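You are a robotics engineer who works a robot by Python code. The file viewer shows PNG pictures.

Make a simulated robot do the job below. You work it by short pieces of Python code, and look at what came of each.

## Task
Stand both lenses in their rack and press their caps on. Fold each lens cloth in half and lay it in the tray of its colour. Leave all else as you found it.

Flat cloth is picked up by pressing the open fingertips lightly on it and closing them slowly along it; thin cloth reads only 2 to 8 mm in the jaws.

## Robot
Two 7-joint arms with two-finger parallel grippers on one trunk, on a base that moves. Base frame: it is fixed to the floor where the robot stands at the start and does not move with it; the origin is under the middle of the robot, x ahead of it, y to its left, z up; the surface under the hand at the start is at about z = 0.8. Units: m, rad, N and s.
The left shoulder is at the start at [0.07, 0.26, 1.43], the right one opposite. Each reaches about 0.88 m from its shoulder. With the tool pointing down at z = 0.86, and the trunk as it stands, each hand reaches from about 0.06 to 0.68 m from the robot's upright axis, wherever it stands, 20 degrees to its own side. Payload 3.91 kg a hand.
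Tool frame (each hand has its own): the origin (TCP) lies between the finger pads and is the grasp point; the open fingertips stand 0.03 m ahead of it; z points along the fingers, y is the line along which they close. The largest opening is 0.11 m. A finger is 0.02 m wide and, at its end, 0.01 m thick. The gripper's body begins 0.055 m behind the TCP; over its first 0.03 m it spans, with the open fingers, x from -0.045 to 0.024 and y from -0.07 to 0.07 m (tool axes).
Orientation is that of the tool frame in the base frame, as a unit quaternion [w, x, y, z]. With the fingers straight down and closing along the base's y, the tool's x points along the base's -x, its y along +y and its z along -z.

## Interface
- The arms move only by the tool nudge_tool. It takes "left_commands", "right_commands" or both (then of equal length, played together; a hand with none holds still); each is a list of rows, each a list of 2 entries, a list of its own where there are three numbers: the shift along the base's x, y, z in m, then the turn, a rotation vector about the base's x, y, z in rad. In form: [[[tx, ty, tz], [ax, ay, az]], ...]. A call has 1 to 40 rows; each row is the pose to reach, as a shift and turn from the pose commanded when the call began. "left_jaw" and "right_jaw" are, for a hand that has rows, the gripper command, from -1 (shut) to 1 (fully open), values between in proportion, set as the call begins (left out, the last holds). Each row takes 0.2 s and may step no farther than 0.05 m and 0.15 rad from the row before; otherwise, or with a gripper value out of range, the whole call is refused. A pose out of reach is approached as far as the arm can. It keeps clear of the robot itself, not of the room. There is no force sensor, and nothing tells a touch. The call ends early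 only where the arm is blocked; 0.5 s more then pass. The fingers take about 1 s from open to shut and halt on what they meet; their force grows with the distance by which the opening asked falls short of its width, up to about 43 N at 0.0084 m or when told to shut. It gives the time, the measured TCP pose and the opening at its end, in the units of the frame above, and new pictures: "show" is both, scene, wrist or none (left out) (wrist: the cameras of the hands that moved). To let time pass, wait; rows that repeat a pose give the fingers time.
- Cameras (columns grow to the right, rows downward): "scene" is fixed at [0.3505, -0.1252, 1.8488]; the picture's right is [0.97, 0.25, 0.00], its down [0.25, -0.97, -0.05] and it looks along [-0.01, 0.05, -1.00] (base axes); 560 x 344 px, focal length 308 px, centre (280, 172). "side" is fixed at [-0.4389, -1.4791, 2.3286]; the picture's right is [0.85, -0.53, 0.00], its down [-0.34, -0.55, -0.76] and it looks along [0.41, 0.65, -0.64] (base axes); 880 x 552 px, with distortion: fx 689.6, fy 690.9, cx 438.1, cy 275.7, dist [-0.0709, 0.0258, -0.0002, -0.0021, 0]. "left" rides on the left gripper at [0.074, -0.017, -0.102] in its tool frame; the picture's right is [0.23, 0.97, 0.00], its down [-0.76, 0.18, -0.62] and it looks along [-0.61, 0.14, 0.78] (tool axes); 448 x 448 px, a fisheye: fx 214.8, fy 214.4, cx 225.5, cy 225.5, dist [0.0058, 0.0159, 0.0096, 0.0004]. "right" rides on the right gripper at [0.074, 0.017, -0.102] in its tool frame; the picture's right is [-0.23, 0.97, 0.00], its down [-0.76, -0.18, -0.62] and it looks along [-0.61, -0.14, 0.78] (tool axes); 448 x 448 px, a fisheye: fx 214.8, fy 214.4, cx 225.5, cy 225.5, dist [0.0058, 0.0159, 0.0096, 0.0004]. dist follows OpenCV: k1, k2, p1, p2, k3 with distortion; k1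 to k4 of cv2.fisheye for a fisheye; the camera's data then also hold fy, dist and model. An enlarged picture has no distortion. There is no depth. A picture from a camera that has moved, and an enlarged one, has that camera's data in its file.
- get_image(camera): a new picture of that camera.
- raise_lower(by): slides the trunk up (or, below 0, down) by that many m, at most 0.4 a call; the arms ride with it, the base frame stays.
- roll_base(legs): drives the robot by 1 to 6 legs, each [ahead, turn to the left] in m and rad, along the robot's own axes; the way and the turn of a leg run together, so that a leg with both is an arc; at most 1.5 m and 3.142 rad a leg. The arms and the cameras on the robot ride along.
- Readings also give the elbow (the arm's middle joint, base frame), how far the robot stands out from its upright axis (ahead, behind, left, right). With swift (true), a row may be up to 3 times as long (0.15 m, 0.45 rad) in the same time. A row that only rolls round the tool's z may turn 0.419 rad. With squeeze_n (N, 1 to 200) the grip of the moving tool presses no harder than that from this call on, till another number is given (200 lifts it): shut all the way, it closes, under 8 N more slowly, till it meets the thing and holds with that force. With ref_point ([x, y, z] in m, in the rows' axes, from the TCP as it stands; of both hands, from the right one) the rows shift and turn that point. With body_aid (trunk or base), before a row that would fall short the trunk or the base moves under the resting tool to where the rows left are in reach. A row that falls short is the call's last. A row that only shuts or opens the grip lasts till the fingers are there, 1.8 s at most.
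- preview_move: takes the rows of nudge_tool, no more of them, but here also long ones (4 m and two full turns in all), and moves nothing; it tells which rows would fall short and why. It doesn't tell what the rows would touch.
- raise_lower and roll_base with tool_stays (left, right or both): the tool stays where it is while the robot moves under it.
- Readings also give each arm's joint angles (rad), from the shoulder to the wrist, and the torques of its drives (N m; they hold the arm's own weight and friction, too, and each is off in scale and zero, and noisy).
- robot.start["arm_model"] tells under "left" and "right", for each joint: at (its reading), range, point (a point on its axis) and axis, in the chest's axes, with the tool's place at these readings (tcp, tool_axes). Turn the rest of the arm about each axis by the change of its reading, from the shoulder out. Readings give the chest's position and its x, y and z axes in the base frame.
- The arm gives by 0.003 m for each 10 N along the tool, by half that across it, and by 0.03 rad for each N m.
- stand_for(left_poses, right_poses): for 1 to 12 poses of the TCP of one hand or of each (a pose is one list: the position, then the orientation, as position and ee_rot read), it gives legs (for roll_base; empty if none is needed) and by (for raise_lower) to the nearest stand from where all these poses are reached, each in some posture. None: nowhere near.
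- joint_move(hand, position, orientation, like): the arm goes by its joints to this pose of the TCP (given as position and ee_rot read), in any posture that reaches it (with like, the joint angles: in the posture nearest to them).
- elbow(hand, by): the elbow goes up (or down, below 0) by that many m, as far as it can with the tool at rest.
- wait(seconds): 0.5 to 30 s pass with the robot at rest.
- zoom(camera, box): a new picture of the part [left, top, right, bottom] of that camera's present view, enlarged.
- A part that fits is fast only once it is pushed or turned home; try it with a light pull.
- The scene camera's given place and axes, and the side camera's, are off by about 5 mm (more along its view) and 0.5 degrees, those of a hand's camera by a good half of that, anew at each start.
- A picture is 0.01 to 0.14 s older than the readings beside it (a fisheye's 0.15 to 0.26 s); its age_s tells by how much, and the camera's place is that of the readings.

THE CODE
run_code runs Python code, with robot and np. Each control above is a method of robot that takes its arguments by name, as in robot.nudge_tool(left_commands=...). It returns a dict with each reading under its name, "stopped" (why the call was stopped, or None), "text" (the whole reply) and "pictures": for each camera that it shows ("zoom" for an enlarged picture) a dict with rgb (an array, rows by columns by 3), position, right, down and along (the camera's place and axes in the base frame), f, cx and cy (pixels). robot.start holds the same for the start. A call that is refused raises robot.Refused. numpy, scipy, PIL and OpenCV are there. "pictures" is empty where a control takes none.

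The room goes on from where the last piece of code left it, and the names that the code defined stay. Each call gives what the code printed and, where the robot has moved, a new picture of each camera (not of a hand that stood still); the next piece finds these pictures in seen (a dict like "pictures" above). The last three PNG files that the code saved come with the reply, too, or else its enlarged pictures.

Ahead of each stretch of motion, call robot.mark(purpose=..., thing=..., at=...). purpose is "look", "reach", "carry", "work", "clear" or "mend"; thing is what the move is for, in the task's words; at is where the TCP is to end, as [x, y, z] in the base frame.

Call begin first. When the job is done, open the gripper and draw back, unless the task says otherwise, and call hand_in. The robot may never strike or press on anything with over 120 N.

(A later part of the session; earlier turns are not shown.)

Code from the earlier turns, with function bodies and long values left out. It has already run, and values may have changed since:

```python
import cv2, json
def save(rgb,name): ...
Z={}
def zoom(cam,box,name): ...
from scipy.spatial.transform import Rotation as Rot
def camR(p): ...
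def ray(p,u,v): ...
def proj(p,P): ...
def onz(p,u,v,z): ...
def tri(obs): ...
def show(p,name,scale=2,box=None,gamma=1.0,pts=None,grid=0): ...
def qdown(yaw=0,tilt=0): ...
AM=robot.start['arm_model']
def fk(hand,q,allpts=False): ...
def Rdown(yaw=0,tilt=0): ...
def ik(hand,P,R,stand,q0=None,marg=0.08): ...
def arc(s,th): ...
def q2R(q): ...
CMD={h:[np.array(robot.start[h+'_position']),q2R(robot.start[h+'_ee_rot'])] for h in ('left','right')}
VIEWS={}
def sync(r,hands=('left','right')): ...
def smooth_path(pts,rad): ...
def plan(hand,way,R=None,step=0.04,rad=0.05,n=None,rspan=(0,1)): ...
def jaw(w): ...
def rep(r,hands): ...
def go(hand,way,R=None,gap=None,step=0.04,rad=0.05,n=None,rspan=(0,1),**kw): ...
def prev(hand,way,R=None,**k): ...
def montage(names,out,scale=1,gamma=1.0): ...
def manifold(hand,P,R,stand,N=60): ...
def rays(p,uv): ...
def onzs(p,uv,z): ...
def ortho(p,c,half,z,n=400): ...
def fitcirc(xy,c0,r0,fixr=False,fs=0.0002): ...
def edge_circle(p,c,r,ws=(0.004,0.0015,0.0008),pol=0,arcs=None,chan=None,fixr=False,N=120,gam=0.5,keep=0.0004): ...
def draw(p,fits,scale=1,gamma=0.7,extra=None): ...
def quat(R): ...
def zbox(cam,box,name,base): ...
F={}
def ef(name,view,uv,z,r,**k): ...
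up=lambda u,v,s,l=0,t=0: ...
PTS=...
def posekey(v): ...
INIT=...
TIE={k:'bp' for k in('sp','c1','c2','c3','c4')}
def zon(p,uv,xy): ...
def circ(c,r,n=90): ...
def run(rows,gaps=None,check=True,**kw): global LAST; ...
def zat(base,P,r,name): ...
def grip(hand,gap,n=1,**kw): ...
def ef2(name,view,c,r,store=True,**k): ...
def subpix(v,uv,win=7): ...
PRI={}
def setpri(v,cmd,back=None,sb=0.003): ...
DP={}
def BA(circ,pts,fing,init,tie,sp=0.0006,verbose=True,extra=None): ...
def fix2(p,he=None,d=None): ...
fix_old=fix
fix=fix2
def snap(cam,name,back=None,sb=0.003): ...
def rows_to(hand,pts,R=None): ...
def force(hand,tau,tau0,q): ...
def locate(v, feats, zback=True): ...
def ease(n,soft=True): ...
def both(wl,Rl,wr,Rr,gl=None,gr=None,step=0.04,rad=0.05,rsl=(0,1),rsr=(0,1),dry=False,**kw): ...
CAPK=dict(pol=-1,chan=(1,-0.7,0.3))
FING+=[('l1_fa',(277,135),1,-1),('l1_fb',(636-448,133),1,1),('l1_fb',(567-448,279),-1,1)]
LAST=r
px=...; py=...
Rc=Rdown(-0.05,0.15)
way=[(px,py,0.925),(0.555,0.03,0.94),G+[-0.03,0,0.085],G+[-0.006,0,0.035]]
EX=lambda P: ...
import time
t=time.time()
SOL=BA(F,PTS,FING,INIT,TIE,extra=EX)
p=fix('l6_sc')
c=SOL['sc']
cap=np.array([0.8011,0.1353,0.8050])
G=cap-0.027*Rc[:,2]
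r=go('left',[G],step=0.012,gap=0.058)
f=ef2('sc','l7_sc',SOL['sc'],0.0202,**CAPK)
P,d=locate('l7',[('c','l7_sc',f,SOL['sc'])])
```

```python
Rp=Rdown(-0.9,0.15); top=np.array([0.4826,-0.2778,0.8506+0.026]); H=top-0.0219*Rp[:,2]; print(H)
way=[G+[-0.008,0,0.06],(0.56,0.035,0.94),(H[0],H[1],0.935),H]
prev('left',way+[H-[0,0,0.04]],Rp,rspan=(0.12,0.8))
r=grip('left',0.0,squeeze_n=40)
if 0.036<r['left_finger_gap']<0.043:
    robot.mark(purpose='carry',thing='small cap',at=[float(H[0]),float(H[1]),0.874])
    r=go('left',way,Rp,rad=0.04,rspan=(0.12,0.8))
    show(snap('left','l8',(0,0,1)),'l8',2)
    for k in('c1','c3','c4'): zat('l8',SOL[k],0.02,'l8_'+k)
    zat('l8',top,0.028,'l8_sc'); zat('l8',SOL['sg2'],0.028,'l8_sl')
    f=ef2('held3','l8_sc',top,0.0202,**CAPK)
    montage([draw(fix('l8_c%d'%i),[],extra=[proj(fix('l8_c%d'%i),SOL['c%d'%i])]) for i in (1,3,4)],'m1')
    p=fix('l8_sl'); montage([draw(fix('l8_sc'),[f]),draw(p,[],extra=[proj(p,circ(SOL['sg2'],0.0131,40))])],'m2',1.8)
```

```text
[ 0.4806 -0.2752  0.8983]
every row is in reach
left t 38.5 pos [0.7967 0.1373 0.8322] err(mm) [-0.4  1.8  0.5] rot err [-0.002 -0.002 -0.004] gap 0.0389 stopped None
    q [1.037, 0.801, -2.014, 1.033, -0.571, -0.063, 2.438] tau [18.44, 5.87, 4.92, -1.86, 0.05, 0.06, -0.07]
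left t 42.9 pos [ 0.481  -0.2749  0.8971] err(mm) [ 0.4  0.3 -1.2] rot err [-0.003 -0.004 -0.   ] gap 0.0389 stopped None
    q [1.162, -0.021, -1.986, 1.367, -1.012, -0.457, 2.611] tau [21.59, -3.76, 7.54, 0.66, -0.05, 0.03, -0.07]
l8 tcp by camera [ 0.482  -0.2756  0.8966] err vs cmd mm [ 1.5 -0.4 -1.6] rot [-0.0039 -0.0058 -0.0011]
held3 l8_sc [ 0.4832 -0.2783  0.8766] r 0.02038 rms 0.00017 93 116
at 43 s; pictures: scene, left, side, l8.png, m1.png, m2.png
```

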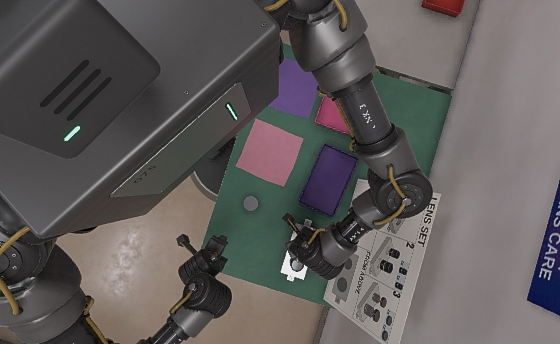

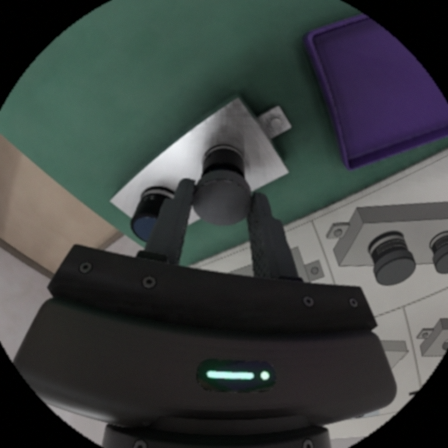

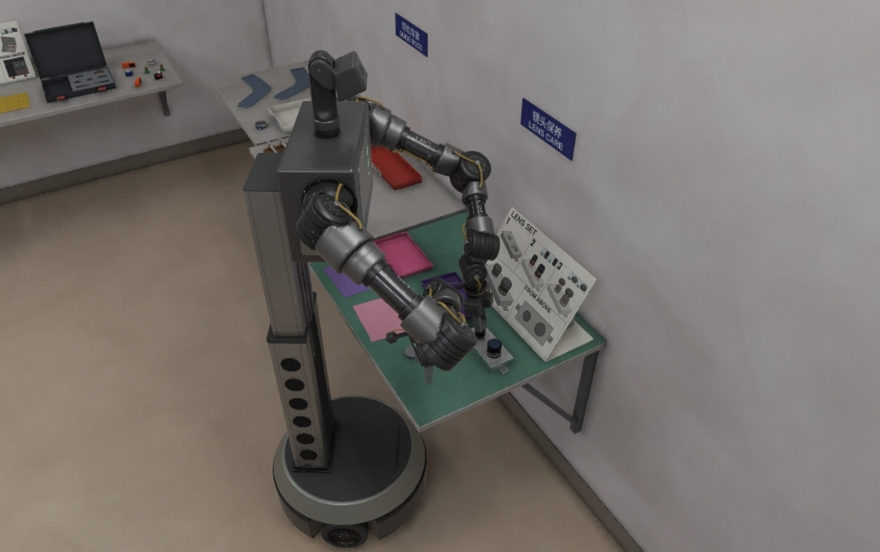

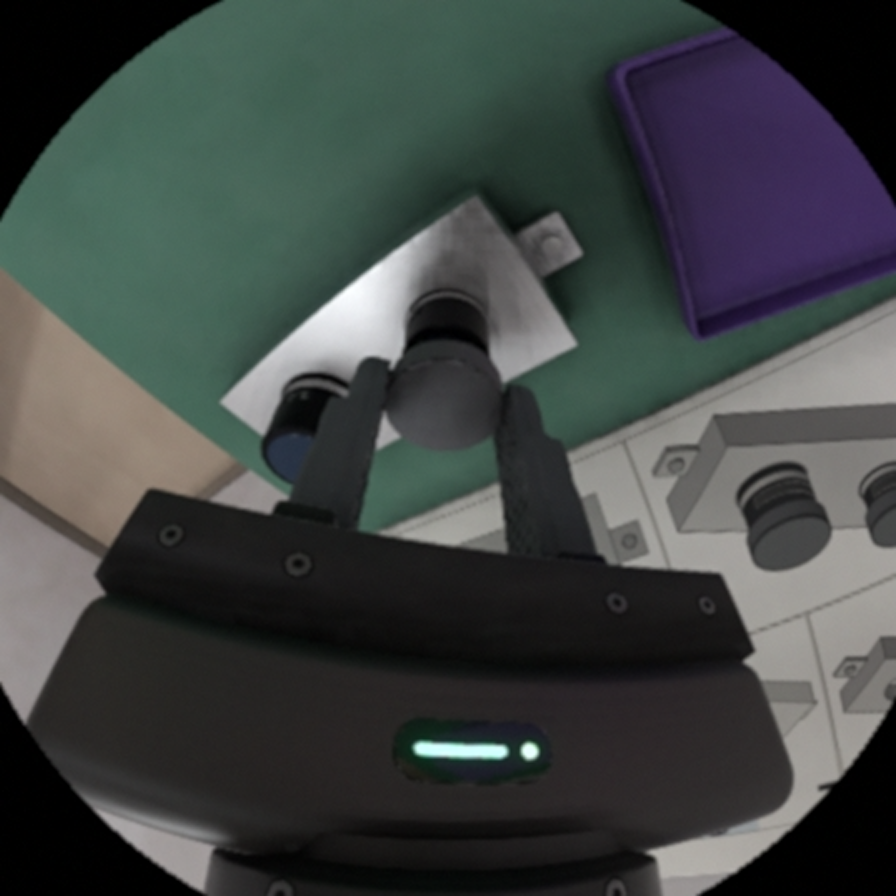

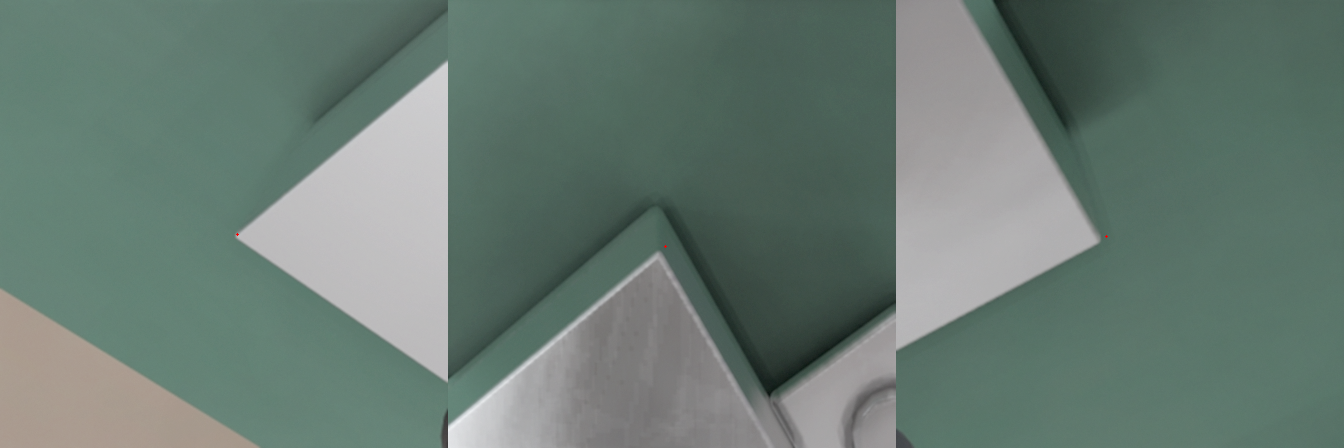

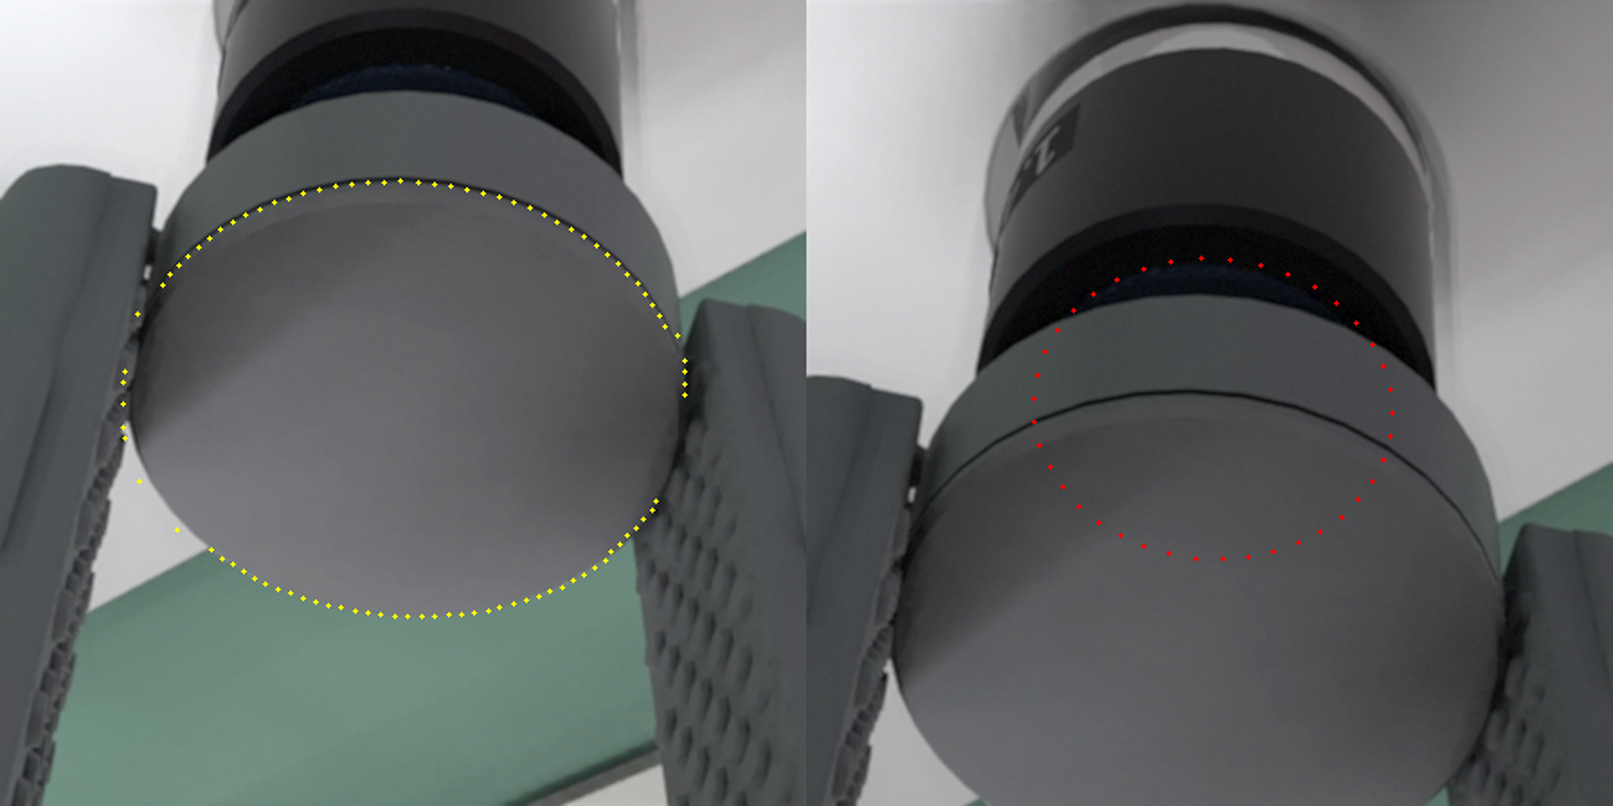

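```python
cs=[('c1',(235,236)),('c3',(659-448,253)),('c4',(1101-896,241))]
P,d=locate('l8',[('p','l8_'+k,uv,SOL[k]) for k,uv in cs]); print('tcp',P,d,'cmd',CMD['left'][0])
DP[posekey('l8')]=np.r_[PRI[posekey('l8')][0]+d,0,0,0]
p=fix('l8_sc'); ct=p['tcp']+p['Rt']@[-0.0004,0,0.0219]; print('cap by grasp',ct)
f=edge_circle(p,ct,0.0202,ws=(0.001,0.0006),pol=0,arcs=[(70,190),(260,345)]); print(f['c'],f['r'],f['rms'],f['n'])
q=fix('l8_sl'); g=edge_circle(q,SOL['sg2'][:3],0.0131,pol=-1,chan=(-1,0,1.5),ws=(0.001,0.0006),arcs=[(95,165)],fixr=True); print('lens glass',g['c'],g['rms'],g['n'])
montage([draw(p,[f],extra=[proj(p,circ(f['c']-[0,0,0.011],0.0202,60))]),draw(q,[g],extra=[proj(q,circ(SOL['sg2'][:3]-[0,0,0.001],0.017,60))],gamma=0.5)],'m2',1.8)
# the scene camera, set right by the rack's corners
def adjust(p,obs):
    def mk(x):
        q=dict(p); R=Rot.from_rotvec(x[3:]).as_matrix()@camR(p); q['right'],q['down'],q['along']=R.T; q['position']=np.array(p['position'])+x[:3]; return q
    return mk
sc=Z['sc_rack2']
for n,uv,z in [('c1',(185,282),0.8232),('c2',(298,317),0.8232),('c3',(260,39),0.8232),('c4',(372,74),0.8232)]: print(n,SOL[n][:2]-onz(sc,*uv,z)[:2])
for n,uv,z,r_ in [('small',(303,124),0.8506,0.0131),('big',(266,246),0.862,0.018)]:
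    g=edge_circle(sc,onz(sc,*uv,z),r_,pol=-1,ws=(0.002,0.0015)); print(n,g['c'],g['r'],g['rms'])
```

```text
tcp [ 0.4809 -0.2744  0.8976] [-0.0001  0.0008  0.0001] cmd [ 0.4806 -0.2752  0.8983]
cap by grasp [ 0.4833 -0.2774  0.8761]
[ 0.4835 -0.2776  0.8761] 0.020586262060725984 0.00016250378469965124 64
lens glass [ 0.4828 -0.2775  0.8506] 8.817653992367195e-05 23
c1 [ 0.0138 -0.0083]
c2 [ 0.0145 -0.0086]
c3 [ 0.0133 -0.0079]
c4 [ 0.0138 -0.008 ]
small [ 0.4689 -0.2695  0.8506] 0.012634007510822323 9.866920769205205e-05
big [ 0.4645 -0.3486  0.862 ] 0.017584634636796836 0.00010714926671846921
at 43 s; pictures: m2.png
```

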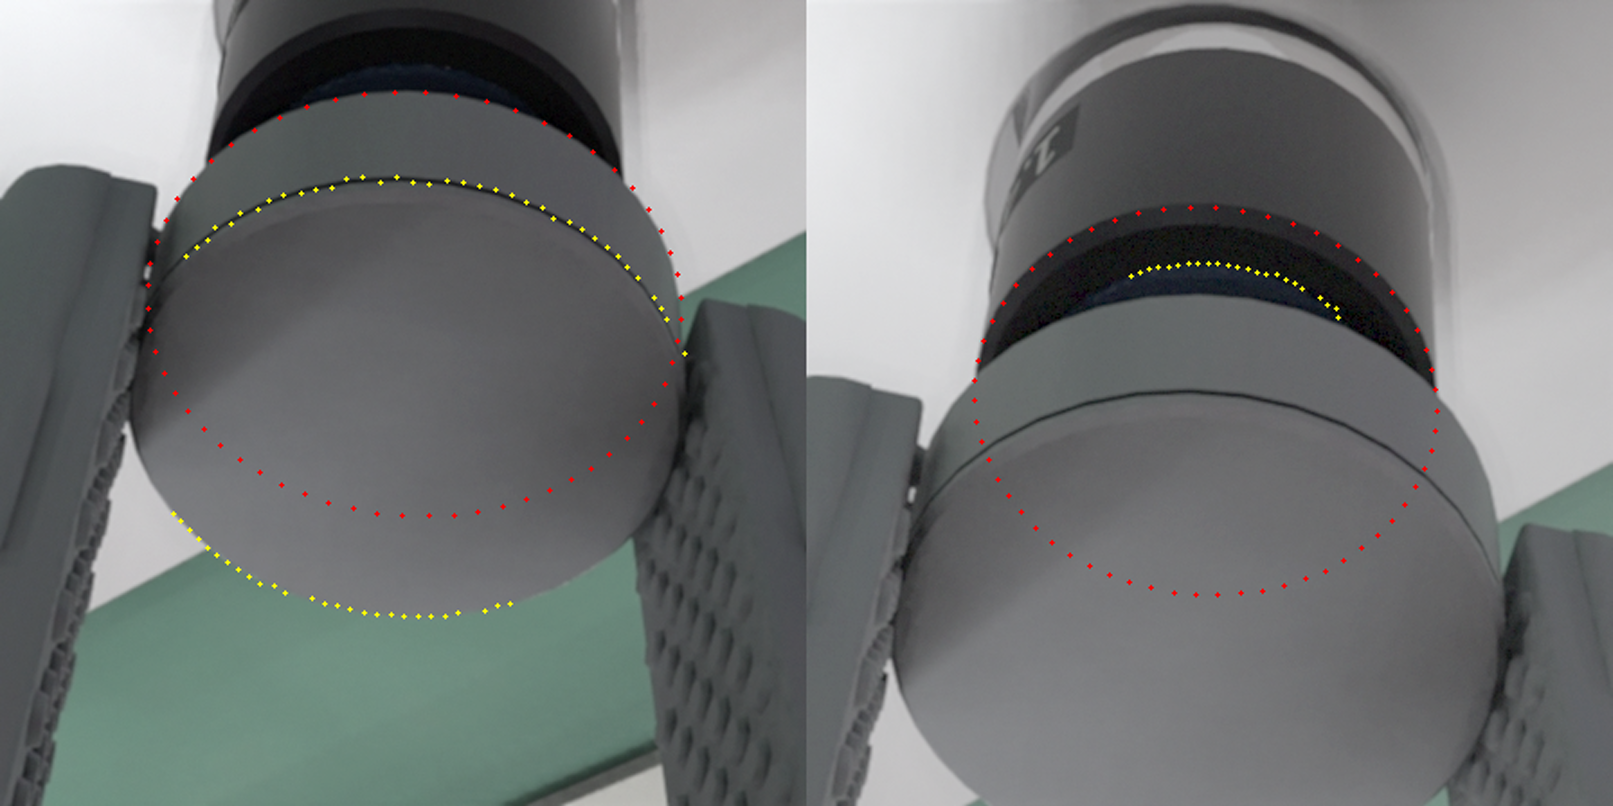

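```python
hx,hy=H[0]-0.0007,H[1]-0.0001
tau0=LAST['left_joint torques']
robot.mark(purpose='work',thing='small cap',at=[float(hx),float(hy),0.875])
r=run({'left':rows_to('left',[(hx,hy,z) for z in (0.894,0.889,0.884,0.880,0.876,0.8735,0.873)])})
print('force on hand',force('left',r['left_joint torques'],tau0,r['left_joint angles']))
def corner(v,k,win=9):
    p=fix(v); g=cv2.cvtColor(p['rgb'],cv2.COLOR_RGB2GRAY).astype(np.float32); uv=proj(p,SOL[k])[0]
    return uv
def capcheck(hand,name,ks,top,r_,arcs):
    snap(hand,name,(0,0,1),0.008)
    for k in ks: zat(name,SOL[k],0.02,name+'_'+k)
    zat(name,top,r_+0.012,name+'_cap')
    montage([draw(fix(name+'_'+k),[],extra=[proj(fix(name+'_'+k),SOL[k])]) for k in ks]+[draw(fix(name+'_cap'),[])],'m1')
capcheck('left','l9',('c1','c3','c4'),[0.4827,-0.2776,0.85],0.0202,None)
```

```text
left t 44.4 pos [ 0.4805 -0.2761  0.8739] err(mm) [ 0.6 -0.8  0.9] rot err [-0.005 -0.003 -0.   ] gap 0.0389 stopped None
    q [1.119, -0.035, -2.004, 1.288, -0.96, -0.456, 2.55] tau [18.56, -4.68, 6.57, 0.15, 0.3, 0.2, -0.17]
force on hand [-1.   3.4  9.5]
l9 tcp by camera [ 0.4814 -0.2769  0.8726] err vs cmd mm [ 1.5 -1.6 -0.4] rot [-0.0062 -0.0049  0.0011]
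at 44 s; pictures: scene, left, side, m1.png
```

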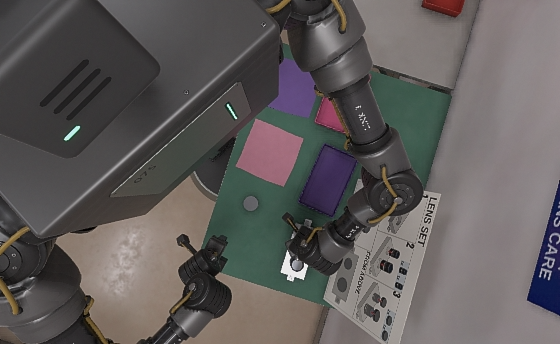

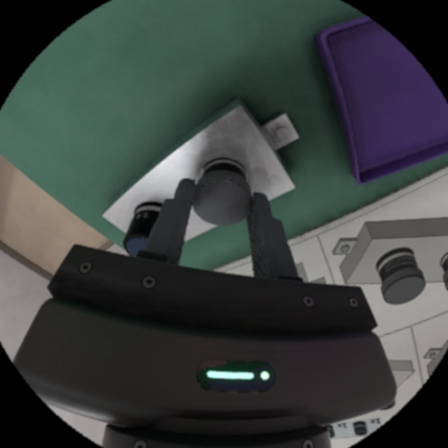

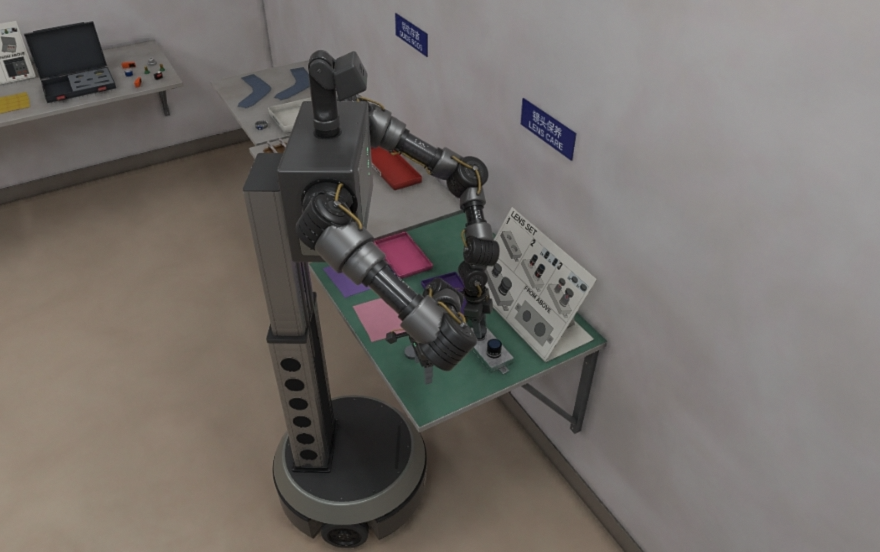

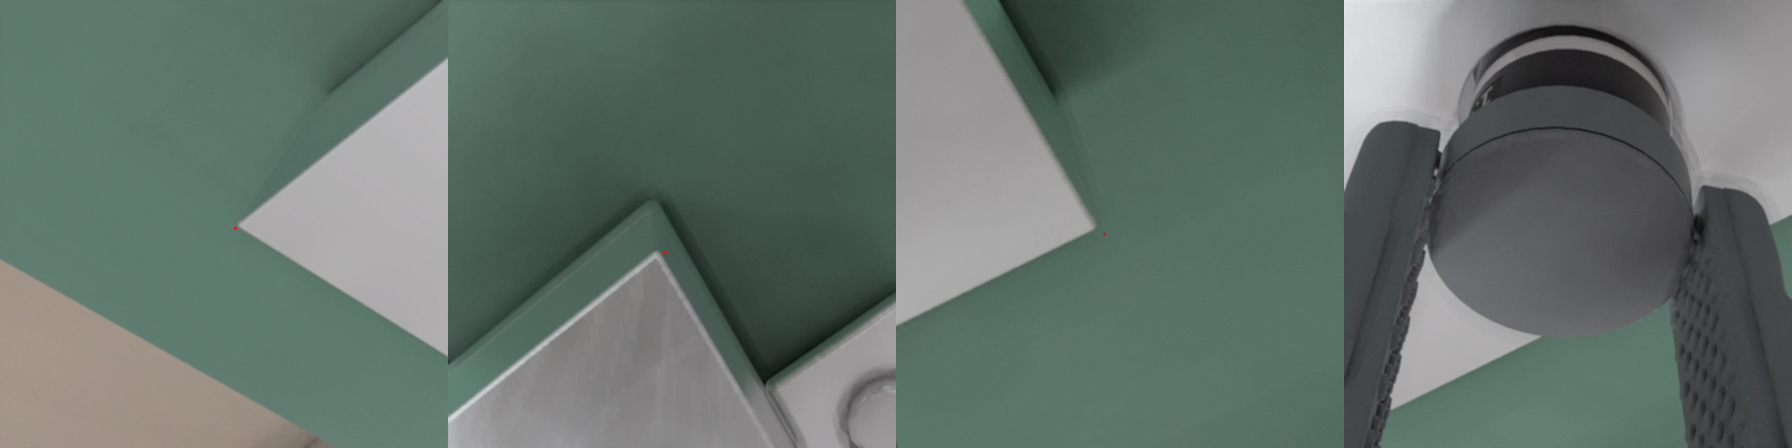

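```python
cs=[('c1',(237,225)),('c3',(657-448,251)),('c4',(1097-896,228))]
P,d=locate('l9',[('p','l9_'+k,uv,SOL[k]) for k,uv in cs]); print('tcp',P,'cap top',P+fix('l9')['Rt']@[-0.0004,0,0.0219])
r=run({'left':rows_to('left',[(hx,hy,z) for z in (0.870,0.867,0.865,0.864)])})
print('force on hand',force('left',r['left_joint torques'],tau0,r['left_joint angles']))
capcheck('left','l10',('c1','c3','c4'),[0.4827,-0.2776,0.85],0.0202,None)
```

```text
tcp [ 0.4806 -0.2753  0.8741] cap top [ 0.483  -0.2783  0.8526]
left t 45.3 pos [ 0.481  -0.2757  0.8735] err(mm) [ 1.1 -0.4  9.5] rot err [-0.006 -0.01  -0.001] gap 0.0389 stopped None
    q [1.115, -0.038, -2.002, 1.276, -0.958, -0.454, 2.539] tau [11.77, -3.88, 3.64, -0.76, 0.7, 0.66, -0.1]
force on hand [-1.8  6.3 28.4]
l10 tcp by camera [ 0.4814 -0.277   0.8726] err vs cmd mm [ 1.5 -1.7  8.6] rot [-0.0036 -0.0079 -0.0013]
at 45 s; pictures: scene, side, m1.png
```

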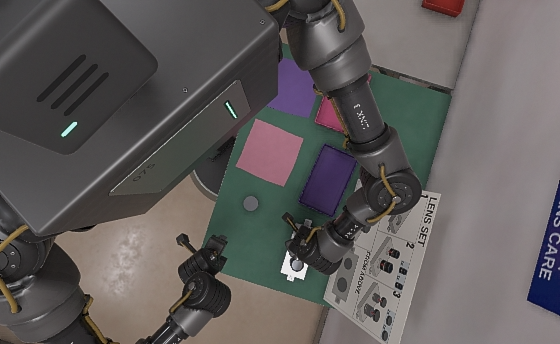

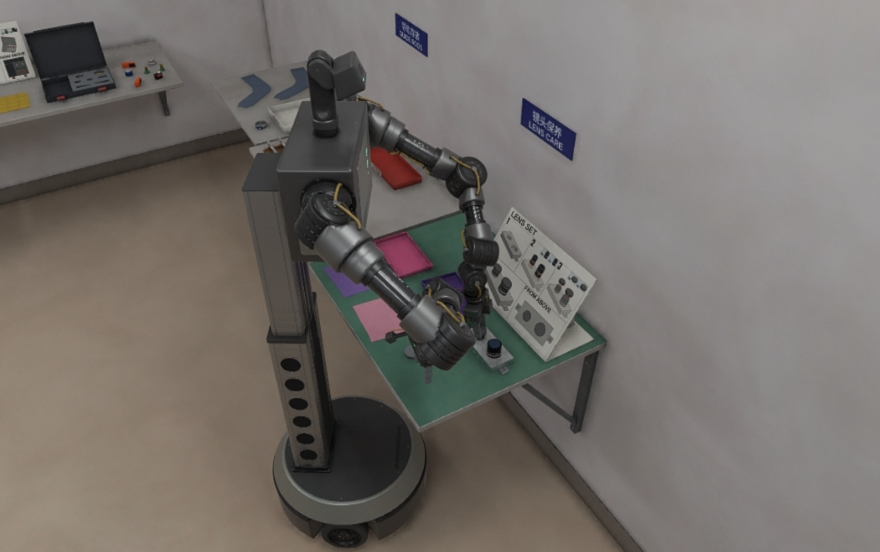

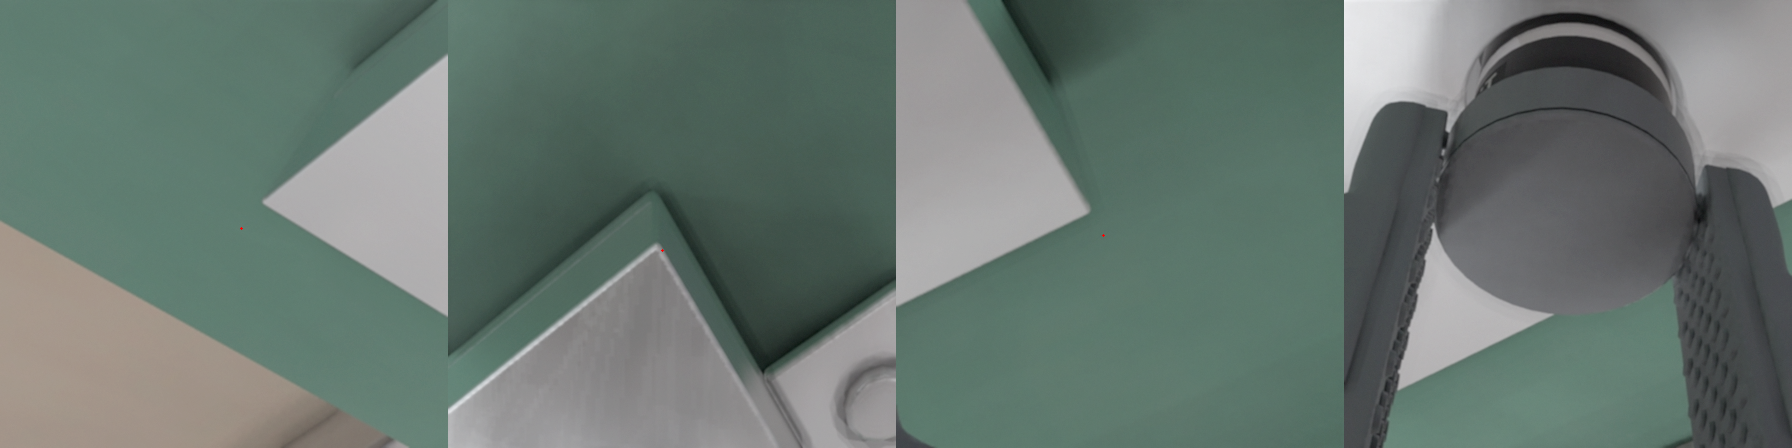

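```python
cs=[('c1',(262,202)),('c3',(657-448,242)),('c4',(1091-896,211))]
P,d=locate('l10',[('p','l10_'+k,uv,SOL[k]) for k,uv in cs]); print('tcp',P,'cap top',P+fix('l10')['Rt']@[-0.0004,0,0.0219])
zbox('left',[180,140,270,230],'l10_z',VIEWS['l10'])
r=run({'left':rows_to('left',[(hx,hy,z) for z in (0.869,0.874,0.8765,0.8768)])})
print('force on hand',force('left',r['left_joint torques'],tau0,r['left_joint angles']))
capcheck('left','l11',('c1','c3','c4'),[0.4827,-0.2776,0.85],0.0202,None)
zbox('left',[180,140,270,230],'l11_z',VIEWS['l11'])
montage(['l10_z','l11_z'],'m2',2,gamma=0.7)
```

```text
tcp [ 0.4802 -0.2753  0.8733] cap top [ 0.4827 -0.2783  0.8518]
left t 46.3 pos [ 0.4805 -0.2755  0.8767] err(mm) [ 0.6 -0.2 -0.1] rot err [-0.003 -0.004 -0.001] gap 0.0389 stopped None
    q [1.119, -0.031, -1.993, 1.295, -0.97, -0.461, 2.55] tau [21.4, -3.73, 7.61, 0.75, 0.02, 0.15, -0.08]
force on hand [0.2 0.1 0.1]
l11 tcp by camera [ 0.4817 -0.277   0.8757] err vs cmd mm [ 1.8 -1.7 -1.1] rot [-0.0051 -0.006  -0.0021]
at 46 s; pictures: scene, left, side, m1.png, m2.png
```

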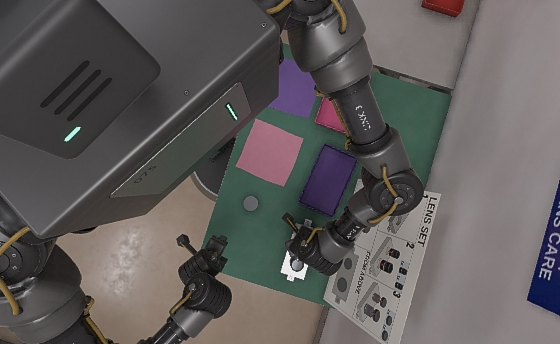

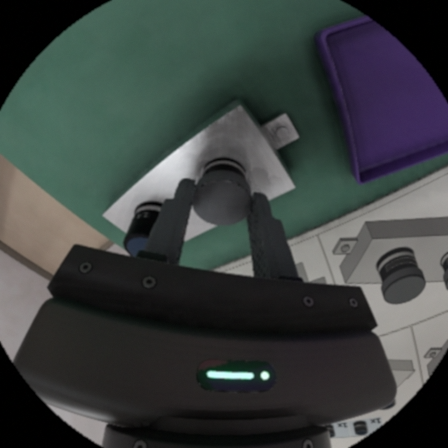

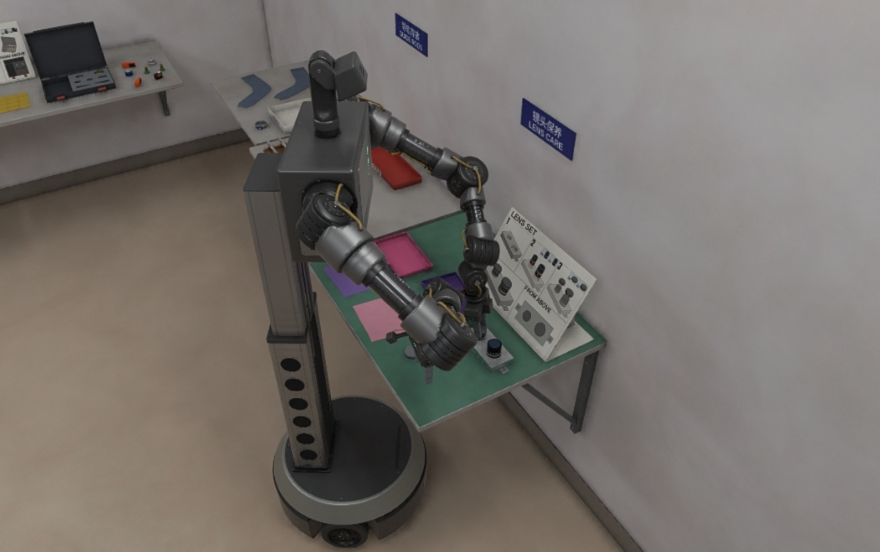

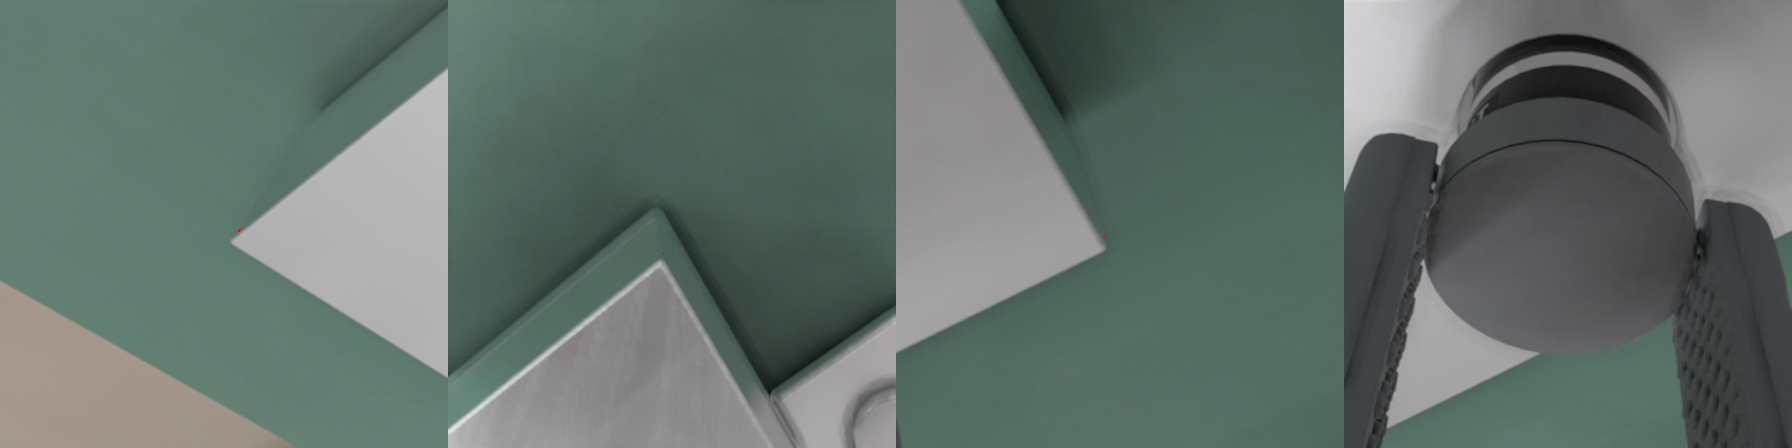

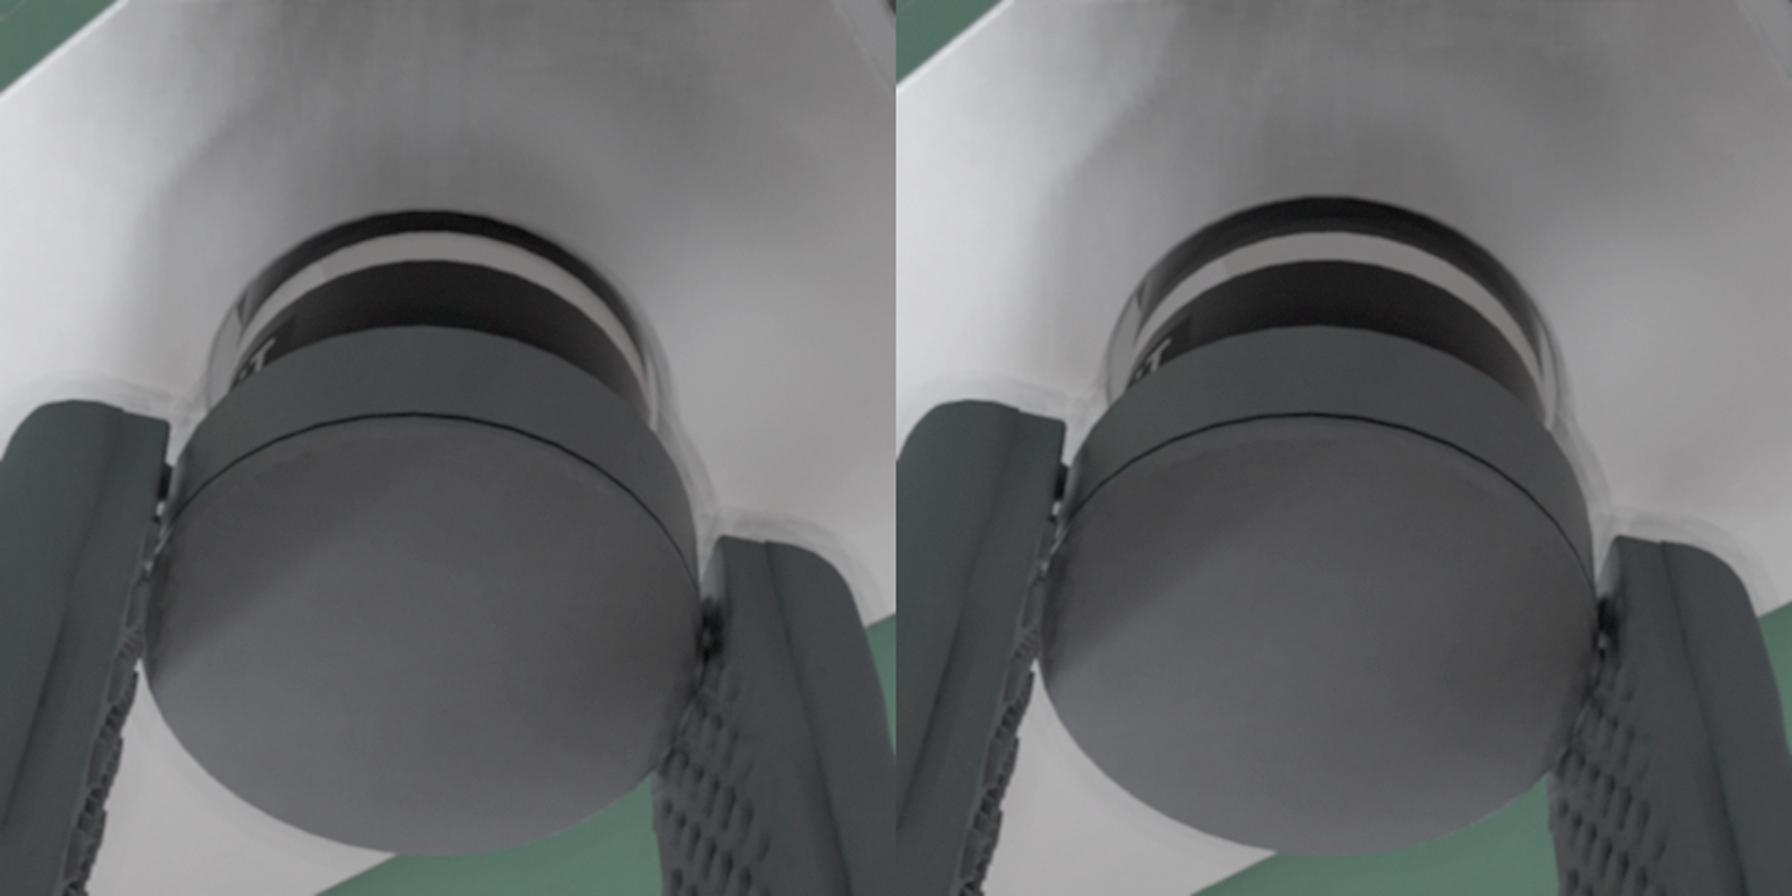

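```python
robot.mark(purpose='work',thing='small cap',at=[float(hx),float(hy),0.873])
r=run({'left':rows_to('left',[(hx,hy,z) for z in (0.8745,0.8728)])})
robot.mark(purpose='clear',thing='small cap',at=[0.47,0.02,0.96])
r=grip('left',0.062)
# cloth and tray corners from the scene camera, set right by the rack
SB=np.array([0.0138,-0.0082,0])
def scw(name,uv,z,s=1.0,off=0): return onz(Z[name],(uv[0]-off+.5)/s-.5,(uv[1]+.5)/s-.5,z)+SB
PUR=np.array([scw('sc_cl1',uv,0.80,1.6) for uv in [(195,324),(469,401),(544,131),(270,54)]])
PNK=np.array([scw('sc_cl2',uv,0.80,1.6,896) for uv in [(980,269),(1233,375),(1337,124),(1086,18)]])
TPK=np.array([scw('sc_cl1',uv,0.816,1.6) for uv in [(499,430),(700,498),(815,161),(616,93)]])
TPU=np.array([scw('sc_cl2',uv,0.816,1.6,896) for uv in [(1307,461),(1495,540),(1627,227),(1443,146)]])
for n,A in [('purple',PUR),('pink',PNK),('pink tray',TPK),('purple tray',TPU)]:
    e=(A[3]-A[0]+A[2]-A[1])/2; print(n,A[:,:2].tolist().__repr__()[:0],A[:,:2].round(4).ravel(),'c',A.mean(0),'sides',np.linalg.norm(A-np.roll(A,-1,0),axis=1),'yaw',np.arctan2(-e[0],e[1]))
bx,by=SOL['bc'][:2]
for yaw in (0.1,0.35,0.6):
    both([(hx-0.003,hy+0.004,0.93),(0.47,0.02,0.96)],Rdown(-1.3),[(bx,by,0.89),(bx,by,0.832)],Rdown(yaw),rad=0.035,rsl=(0.2,1),rsr=(0,0.7),dry=True)
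```

```text
left t 47.0 pos [ 0.481  -0.2744  0.8737] err(mm) [1.1 0.9 0.9] rot err [-0.003 -0.004 -0.001] gap 0.0389 stopped None
    q [1.114, -0.033, -1.995, 1.285, -0.963, -0.459, 2.539] tau [19.84, -3.81, 7.13, 1.32, 0.31, 0.15, 0.0]
left t 47.8 pos [ 0.4811 -0.2775  0.8723] err(mm) [ 1.2 -2.2 -0.5] rot err [-0.004 -0.006 -0.001] gap 0.0618 stopped None
    q [1.112, -0.033, -1.997, 1.283, -0.96, -0.461, 2.538] tau [20.07, -3.97, 7.51, 0.63, 0.07, 0.09, -0.09]
purple  [0.2216 0.1273 0.3999 0.1232 0.4032 0.3017 0.2235 0.3062] c [0.312  0.2146 0.8   ] sides [0.1783 0.1785 0.1798 0.179 ] yaw -0.014329641116411601
pink  [ 0.1991 -0.1017  0.3759 -0.1271  0.4006  0.0489  0.2237  0.0753] c [ 0.2998 -0.0262  0.8   ] sides [0.1786 0.1777 0.1788 0.1788] yaw -0.13888068230611045
pink tray  [0.4217 0.1065 0.5515 0.0967 0.5699 0.319  0.44   0.3297] c [0.4958 0.213  0.816 ] sides [0.1302 0.2231 0.1303 0.2239] yaw -0.0823080603705171
purple tray  [ 0.4351 -0.1683  0.5633 -0.1867  0.5968  0.0284  0.4696  0.0495] c [ 0.5162 -0.0693  0.816 ] sides [0.1295 0.2177 0.1289 0.2205] yaw -0.1557616586276597
13 every row is in reach
13 every row is in reach
13 every row is in reach
at 48 s; pictures: scene, left, side
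```

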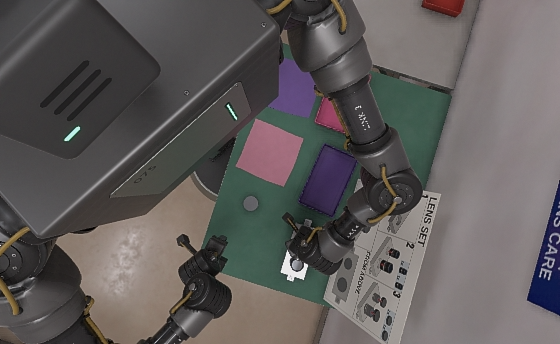

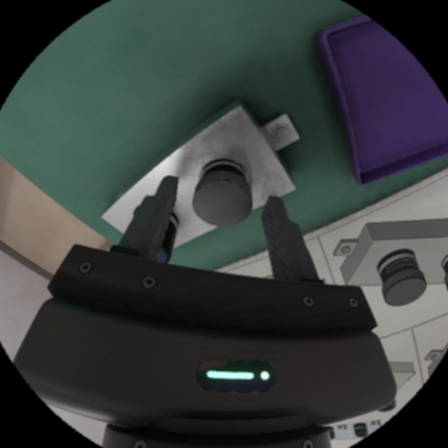

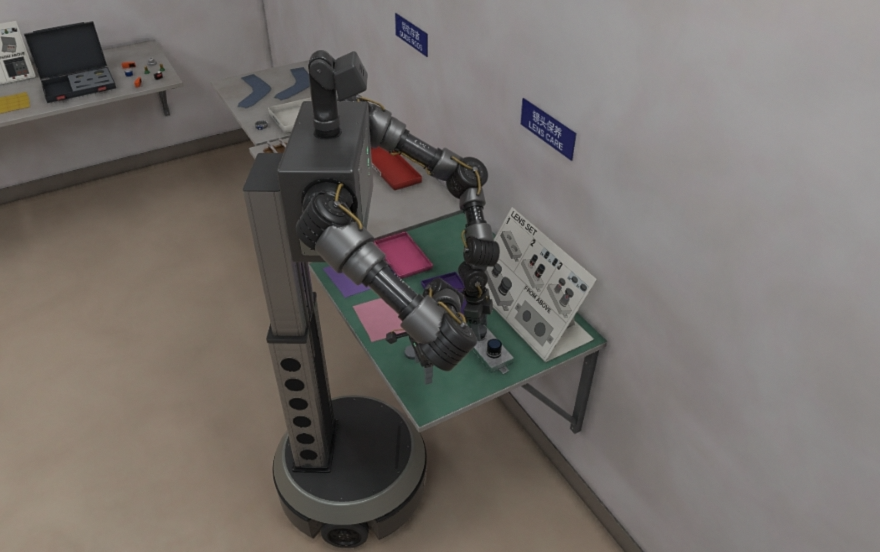

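```python
def pair(c,yaw,z,d=0.14,dx=0.0,lean=0.0):
    # both hands side by side along the fold; lean>0: the wrists lean toward the robot
    ex=np.array([np.cos(yaw),np.sin(yaw),0]); ey=np.array([-np.sin(yaw),np.cos(yaw),0]); out={}
    Lr=Rot.from_rotvec(-lean*ey).as_matrix()
    for h,s in(('left',1),('right',-1)):
        R=Lr@Rdown(yaw-s*np.pi/2); tip=np.array([c[0],c[1],z])+s*d/2*ey+dx*ex
        out[h]=(tip-0.03*R[:,2],R)
    return out
CP={'pink':((0.2998,-0.0262),-0.139),'purple':((0.312,0.2146),-0.014),'pinkT':((0.4958,0.213),-0.082),'purpleT':((0.5162,-0.0693),-0.156)}
PS=[]
for n in('pink','purple'): PS+=[(n,pair(*CP[n],0.80)),(n+'H',pair(*CP[n],0.91))]
for n in('pinkT','purpleT'): PS+=[(n+'H',pair(*CP[n],0.90,dx=0.035)),(n,pair(*CP[n],0.81,dx=-0.025,lean=0.4))]
seed=[1.1,0.5,-2.0,1.5,-0.9,-0.3,1.2]
def score(stand,verbose=False):
    worst=9
    for n,ps in PS:
        for h in('left','right'):
            q,e,el=ik(h,*ps[h],stand,seed,marg=0.1); rg=np.array(AM[h]['range'])
            m=min(np.minimum(q-rg[:,0],rg[:,1]-q).min(),q[3]-0.3) if e<1e-3 else -e
            worst=min(worst,m)
            if verbose: print('  ',n,h,round(e,4),q.round(2),el.round(2))
    return worst
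res=[]
for st in [(0,0.05,0,0),(0,0.05,0,-0.1),(0,0.05,0.1,-0.1),(0.05,0.05,0.08,0),(0.05,0.05,0.08,-0.08),(0,0,0.2,-0.1),(0.05,0,0.2,-0.05),(0.08,0,0.2,0),(0.1,-0.03,0.25,0),(0.05,-0.02,0.25,-0.08),(-0.02,0.05,0.08,-0.15),(0.03,0.02,0.15,-0.1)]:
    print(st,round(score(st),3))
```

```text
(0, 0.05, 0, 0) -0.029
(0, 0.05, 0, -0.1) -0.007
(0, 0.05, 0.1, -0.1) -0.032
(0.05, 0.05, 0.08, 0) -0.017
(0.05, 0.05, 0.08, -0.08) -0.026
(0, 0, 0.2, -0.1) -0.036
(0.05, 0, 0.2, -0.05) -0.015
(0.08, 0, 0.2, 0) -0.011
(0.1, -0.03, 0.25, 0) -0.024
(0.05, -0.02, 0.25, -0.08) -0.021
(-0.02, 0.05, 0.08, -0.15) -0.029
(0.03, 0.02, 0.15, -0.1) -0.029
at 48 s; pictures: none, as the robot has not moved
```

```python
score((0,0.05,0,-0.1),True); print(); score((0.08,0,0.2,0),True)
```

```text
pink left 0.0 [ 1.13 -0.09 -1.96  1.72 -1.29 -0.49  1.69] [0.4  0.25 1.16]
   pink right 0.0 [ 1.12  0.31 -2.02  2.08 -1.25 -0.65  1.89] [ 0.4  -0.3   1.16]
   pinkH left 0.0002 [ 1.41 -0.13 -1.9   2.01 -1.35 -0.27  2.  ] [0.43 0.23 1.26]
   pinkH right 0.0 [ 1.41  0.23 -2.    2.4  -1.37 -0.45  2.29] [ 0.44 -0.27  1.26]
   purple left 0.0001 [ 1.18  0.59 -2.07  2.1  -1.07 -0.63  1.41] [0.37 0.5  1.19]
   purple right 0.0 [ 1.09 -0.3  -1.92  1.43 -1.31 -0.42  1.76] [ 0.38 -0.07  1.16]
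   purpleH left 0.0 [ 1.42  0.59 -2.01  2.41 -1.3  -0.47  1.77] [0.4  0.5  1.27]
   purpleH right 0.007 [ 1.38 -0.3  -1.85  1.73 -1.37 -0.22  2.05] [ 0.41 -0.07  1.25]
   pinkTH left 0.0 [ 1.49  0.48 -1.94  1.55 -1.16 -0.06  0.99] [0.42 0.46 1.29]
   pinkTH right 0.0069 [ 1.34 -0.3  -1.69  0.84 -1.37 -0.13  1.22] [ 0.41 -0.07  1.24]
   pinkT left 0.0001 [ 1.24  0.63 -2.07  1.88 -0.71 -0.8   0.95] [0.37 0.51 1.21]
   pinkT right 0.0 [ 1.11 -0.3  -1.87  1.17 -1.25 -0.74  1.56] [ 0.38 -0.07  1.16]
   purpleTH left 0.0009 [ 1.35 -0.3  -1.73  0.66 -1.35 -0.06  0.81] [0.41 0.17 1.25]
   purpleTH right 0.0 [ 1.46  0.4  -1.88  1.51 -1.21 -0.08  1.26] [ 0.43 -0.33  1.28]
   purpleT left 0.0 [ 1.22 -0.12 -1.98  1.35 -1.02 -0.65  1.27] [0.41 0.24 1.19]
   purpleT right 0.0001 [ 1.22  0.41 -2.01  1.81 -1.04 -0.84  1.49] [ 0.4  -0.33  1.2 ]

   pink left 0.0 [ 0.88 -0.11 -2.12  1.56 -1.1  -0.67  1.36] [0.38 0.26 1.18]
   pink right 0.0 [ 0.78  0.29 -2.08  1.89 -1.07 -0.95  1.9 ] [ 0.46 -0.27  1.16]
   pinkH left 0.0 [ 1.11 -0.18 -2.05  1.92 -1.36 -0.56  1.81] [0.43 0.24 1.25]
   pinkH right 0.0 [ 1.09  0.03 -2.28  2.29 -1.36 -0.82  2.69] [ 0.52 -0.16  1.24]
   purple left 0.0002 [ 0.99  0.54 -2.17  1.83 -0.76 -0.69  0.94] [0.33 0.49 1.23]
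   purple right 0.0002 [ 0.81 -0.3  -1.97  1.19 -1.16 -0.62  1.73] [ 0.41 -0.06  1.18]
   purpleH left 0.0 [ 1.19  0.57 -2.12  2.19 -1.1  -0.69  1.33] [0.36 0.51 1.29]
   purpleH right 0.0109 [ 1.05 -0.3  -1.92  1.59 -1.37 -0.5   2.14] [ 0.47 -0.04  1.25]
   pinkTH left 0.0 [ 1.32  0.34 -2.04  1.45 -1.   -0.17  0.83] [0.42 0.44 1.33]
   pinkTH right 0.0001 [ 1.19 -0.19 -1.87  1.07 -1.19 -0.22  1.56] [ 0.51 -0.08  1.29]
   pinkT left 0.0 [ 1.06  0.51 -2.22  1.66 -0.29 -0.76  0.54] [0.35 0.49 1.25]
   pinkT right 0.0 [ 0.87 -0.3  -1.97  1.01 -1.1  -0.88  1.63] [ 0.43 -0.05  1.19]
   purpleTH left 0.0077 [ 0.95 -0.3  -1.28  0.73 -1.35 -0.72  0.49] [0.41 0.19 1.23]
   purpleTH right 0.0 [ 1.22  0.56 -1.94  1.77 -1.08 -0.39  1.52] [ 0.54 -0.35  1.31]
   purpleT left 0.0001 [ 0.99 -0.19 -2.14  1.24 -0.74 -0.76  0.99] [0.41 0.23 1.21]
   purpleT right 0.0002 [ 0.92  0.43 -2.06  1.76 -0.9  -1.12  1.6 ] [ 0.49 -0.32  1.2 ]
at 48 s; pictures: none, as the robot has not moved
```

```python
def rod(a,t):
    K=np.array([[0,-a[2],a[1]],[a[2],0,-a[0]],[-a[1],a[0],0]]); return np.eye(3)+np.sin(t)*K+(1-np.cos(t))*K@K
_A={h:(np.array(AM[h]['point']),np.array(AM[h]['axis'])/np.linalg.norm(AM[h]['axis'],axis=1)[:,None],np.array(AM[h]['at']),np.array(AM[h]['tcp']),np.array(AM[h]['tool_axes']).T) for h in AM}
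def fk(hand,q,allpts=False):
    pt,ax,at,tcp,ta=_A[hand]; R=np.eye(3); t=np.zeros(3); pts=[]; axs=[]
    for i in range(7):
        pts.append(R@pt[i]+t); axs.append(R@ax[i]); Ri=rod(ax[i],q[i]-at[i]); t=t+R@(pt[i]-Ri@pt[i]); R=R@Ri
    return (R@tcp+t,R@ta,np.array(pts),np.array(axs)) if allpts else (R@tcp+t,R@ta)
CR=[('right',pair(*CP['purple'],0.90)),('right',pair(*CP['pinkT'],0.89,dx=0.035)),('right',pair(*CP['pinkT'],0.81,dx=-0.025,lean=0.4)),('left',pair(*CP['purpleT'],0.89,dx=0.035)),('left',pair(*CP['pink'],0.90))]
def crit(st,marg=0.12): return [round(ik(h,*ps[h],st,seed,marg=marg)[1]*1000,1) for h,ps in CR]
t=time.time()
for s in (0.1,0.15,0.2):
    for th in (0.0,0.08,0.16):
        for h in (-0.08,-0.14):
            st=(0.105-0.838*s,-0.032+0.546*s,th,h); print(np.round(st,3),crit(st))
print(time.time()-t)
```

```text
[ 0.021  0.023  0.    -0.08 ] [np.float64(32.6), np.float64(25.2), np.float64(0.0), np.float64(0.2), np.float64(0.1)]
[ 0.021  0.023  0.    -0.14 ] [np.float64(37.2), np.float64(20.9), np.float64(24.5), np.float64(0.1), np.float64(0.1)]
[ 0.021  0.023  0.08  -0.08 ] [np.float64(16.5), np.float64(0.9), np.float64(0.0), np.float64(6.1), np.float64(0.0)]
[ 0.021  0.023  0.08  -0.14 ] [np.float64(20.4), np.float64(0.1), np.float64(13.3), np.float64(0.2), np.float64(0.0)]
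[ 0.021  0.023  0.16  -0.08 ] [np.float64(0.8), np.float64(0.1), np.float64(0.0), np.float64(30.2), np.float64(0.0)]
[ 0.021  0.023  0.16  -0.14 ] [np.float64(4.1), np.float64(0.0), np.float64(1.4), np.float64(24.9), np.float64(0.0)]
[-0.021  0.05   0.    -0.08 ] [np.float64(5.9), np.float64(21.6), np.float64(0.0), np.float64(18.1), np.float64(0.0)]
[-0.021  0.05   0.    -0.14 ] [np.float64(8.3), np.float64(15.3), np.float64(0.8), np.float64(9.8), np.float64(0.2)]
[-0.021  0.05   0.08  -0.08 ] [np.float64(0.1), np.float64(0.1), np.float64(0.0), np.float64(41.3), np.float64(0.0)]
[-0.021  0.05   0.08  -0.14 ] [np.float64(0.0), np.float64(0.1), np.float64(0.0), np.float64(34.2), np.float64(0.1)]
[-0.021  0.05   0.16  -0.08 ] [np.float64(0.2), np.float64(0.1), np.float64(0.1), np.float64(69.1), np.float64(0.0)]
[-0.021  0.05   0.16  -0.14 ] [np.float64(0.0), np.float64(0.1), np.float64(0.0), np.float64(59.5), np.float64(0.1)]
[-0.063  0.077  0.    -0.08 ] [np.float64(0.0), np.float64(27.7), np.float64(0.0), np.float64(56.7), np.float64(0.1)]
[-0.063  0.077  0.    -0.14 ] [np.float64(0.1), np.float64(16.8), np.float64(0.0), np.float64(50.3), np.float64(0.0)]
[-0.063  0.077  0.08  -0.08 ] [np.float64(0.0), np.float64(2.2), np.float64(0.0), np.float64(82.7), np.float64(0.2)]
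[-0.063  0.077  0.08  -0.14 ] [np.float64(0.1), np.float64(0.0), np.float64(0.0), np.float64(77.4), np.float64(0.0)]
[-0.063  0.077  0.16  -0.08 ] [np.float64(0.0), np.float64(0.0), np.float64(0.0), np.float64(102.7), np.float64(0.0)]
[-0.063  0.077  0.16  -0.14 ] [np.float64(0.2), np.float64(0.2), np.float64(0.0), np.float64(104.3), np.float64(0.2)]
6.0443902015686035
at 48 s; pictures: none, as the robot has not moved
```

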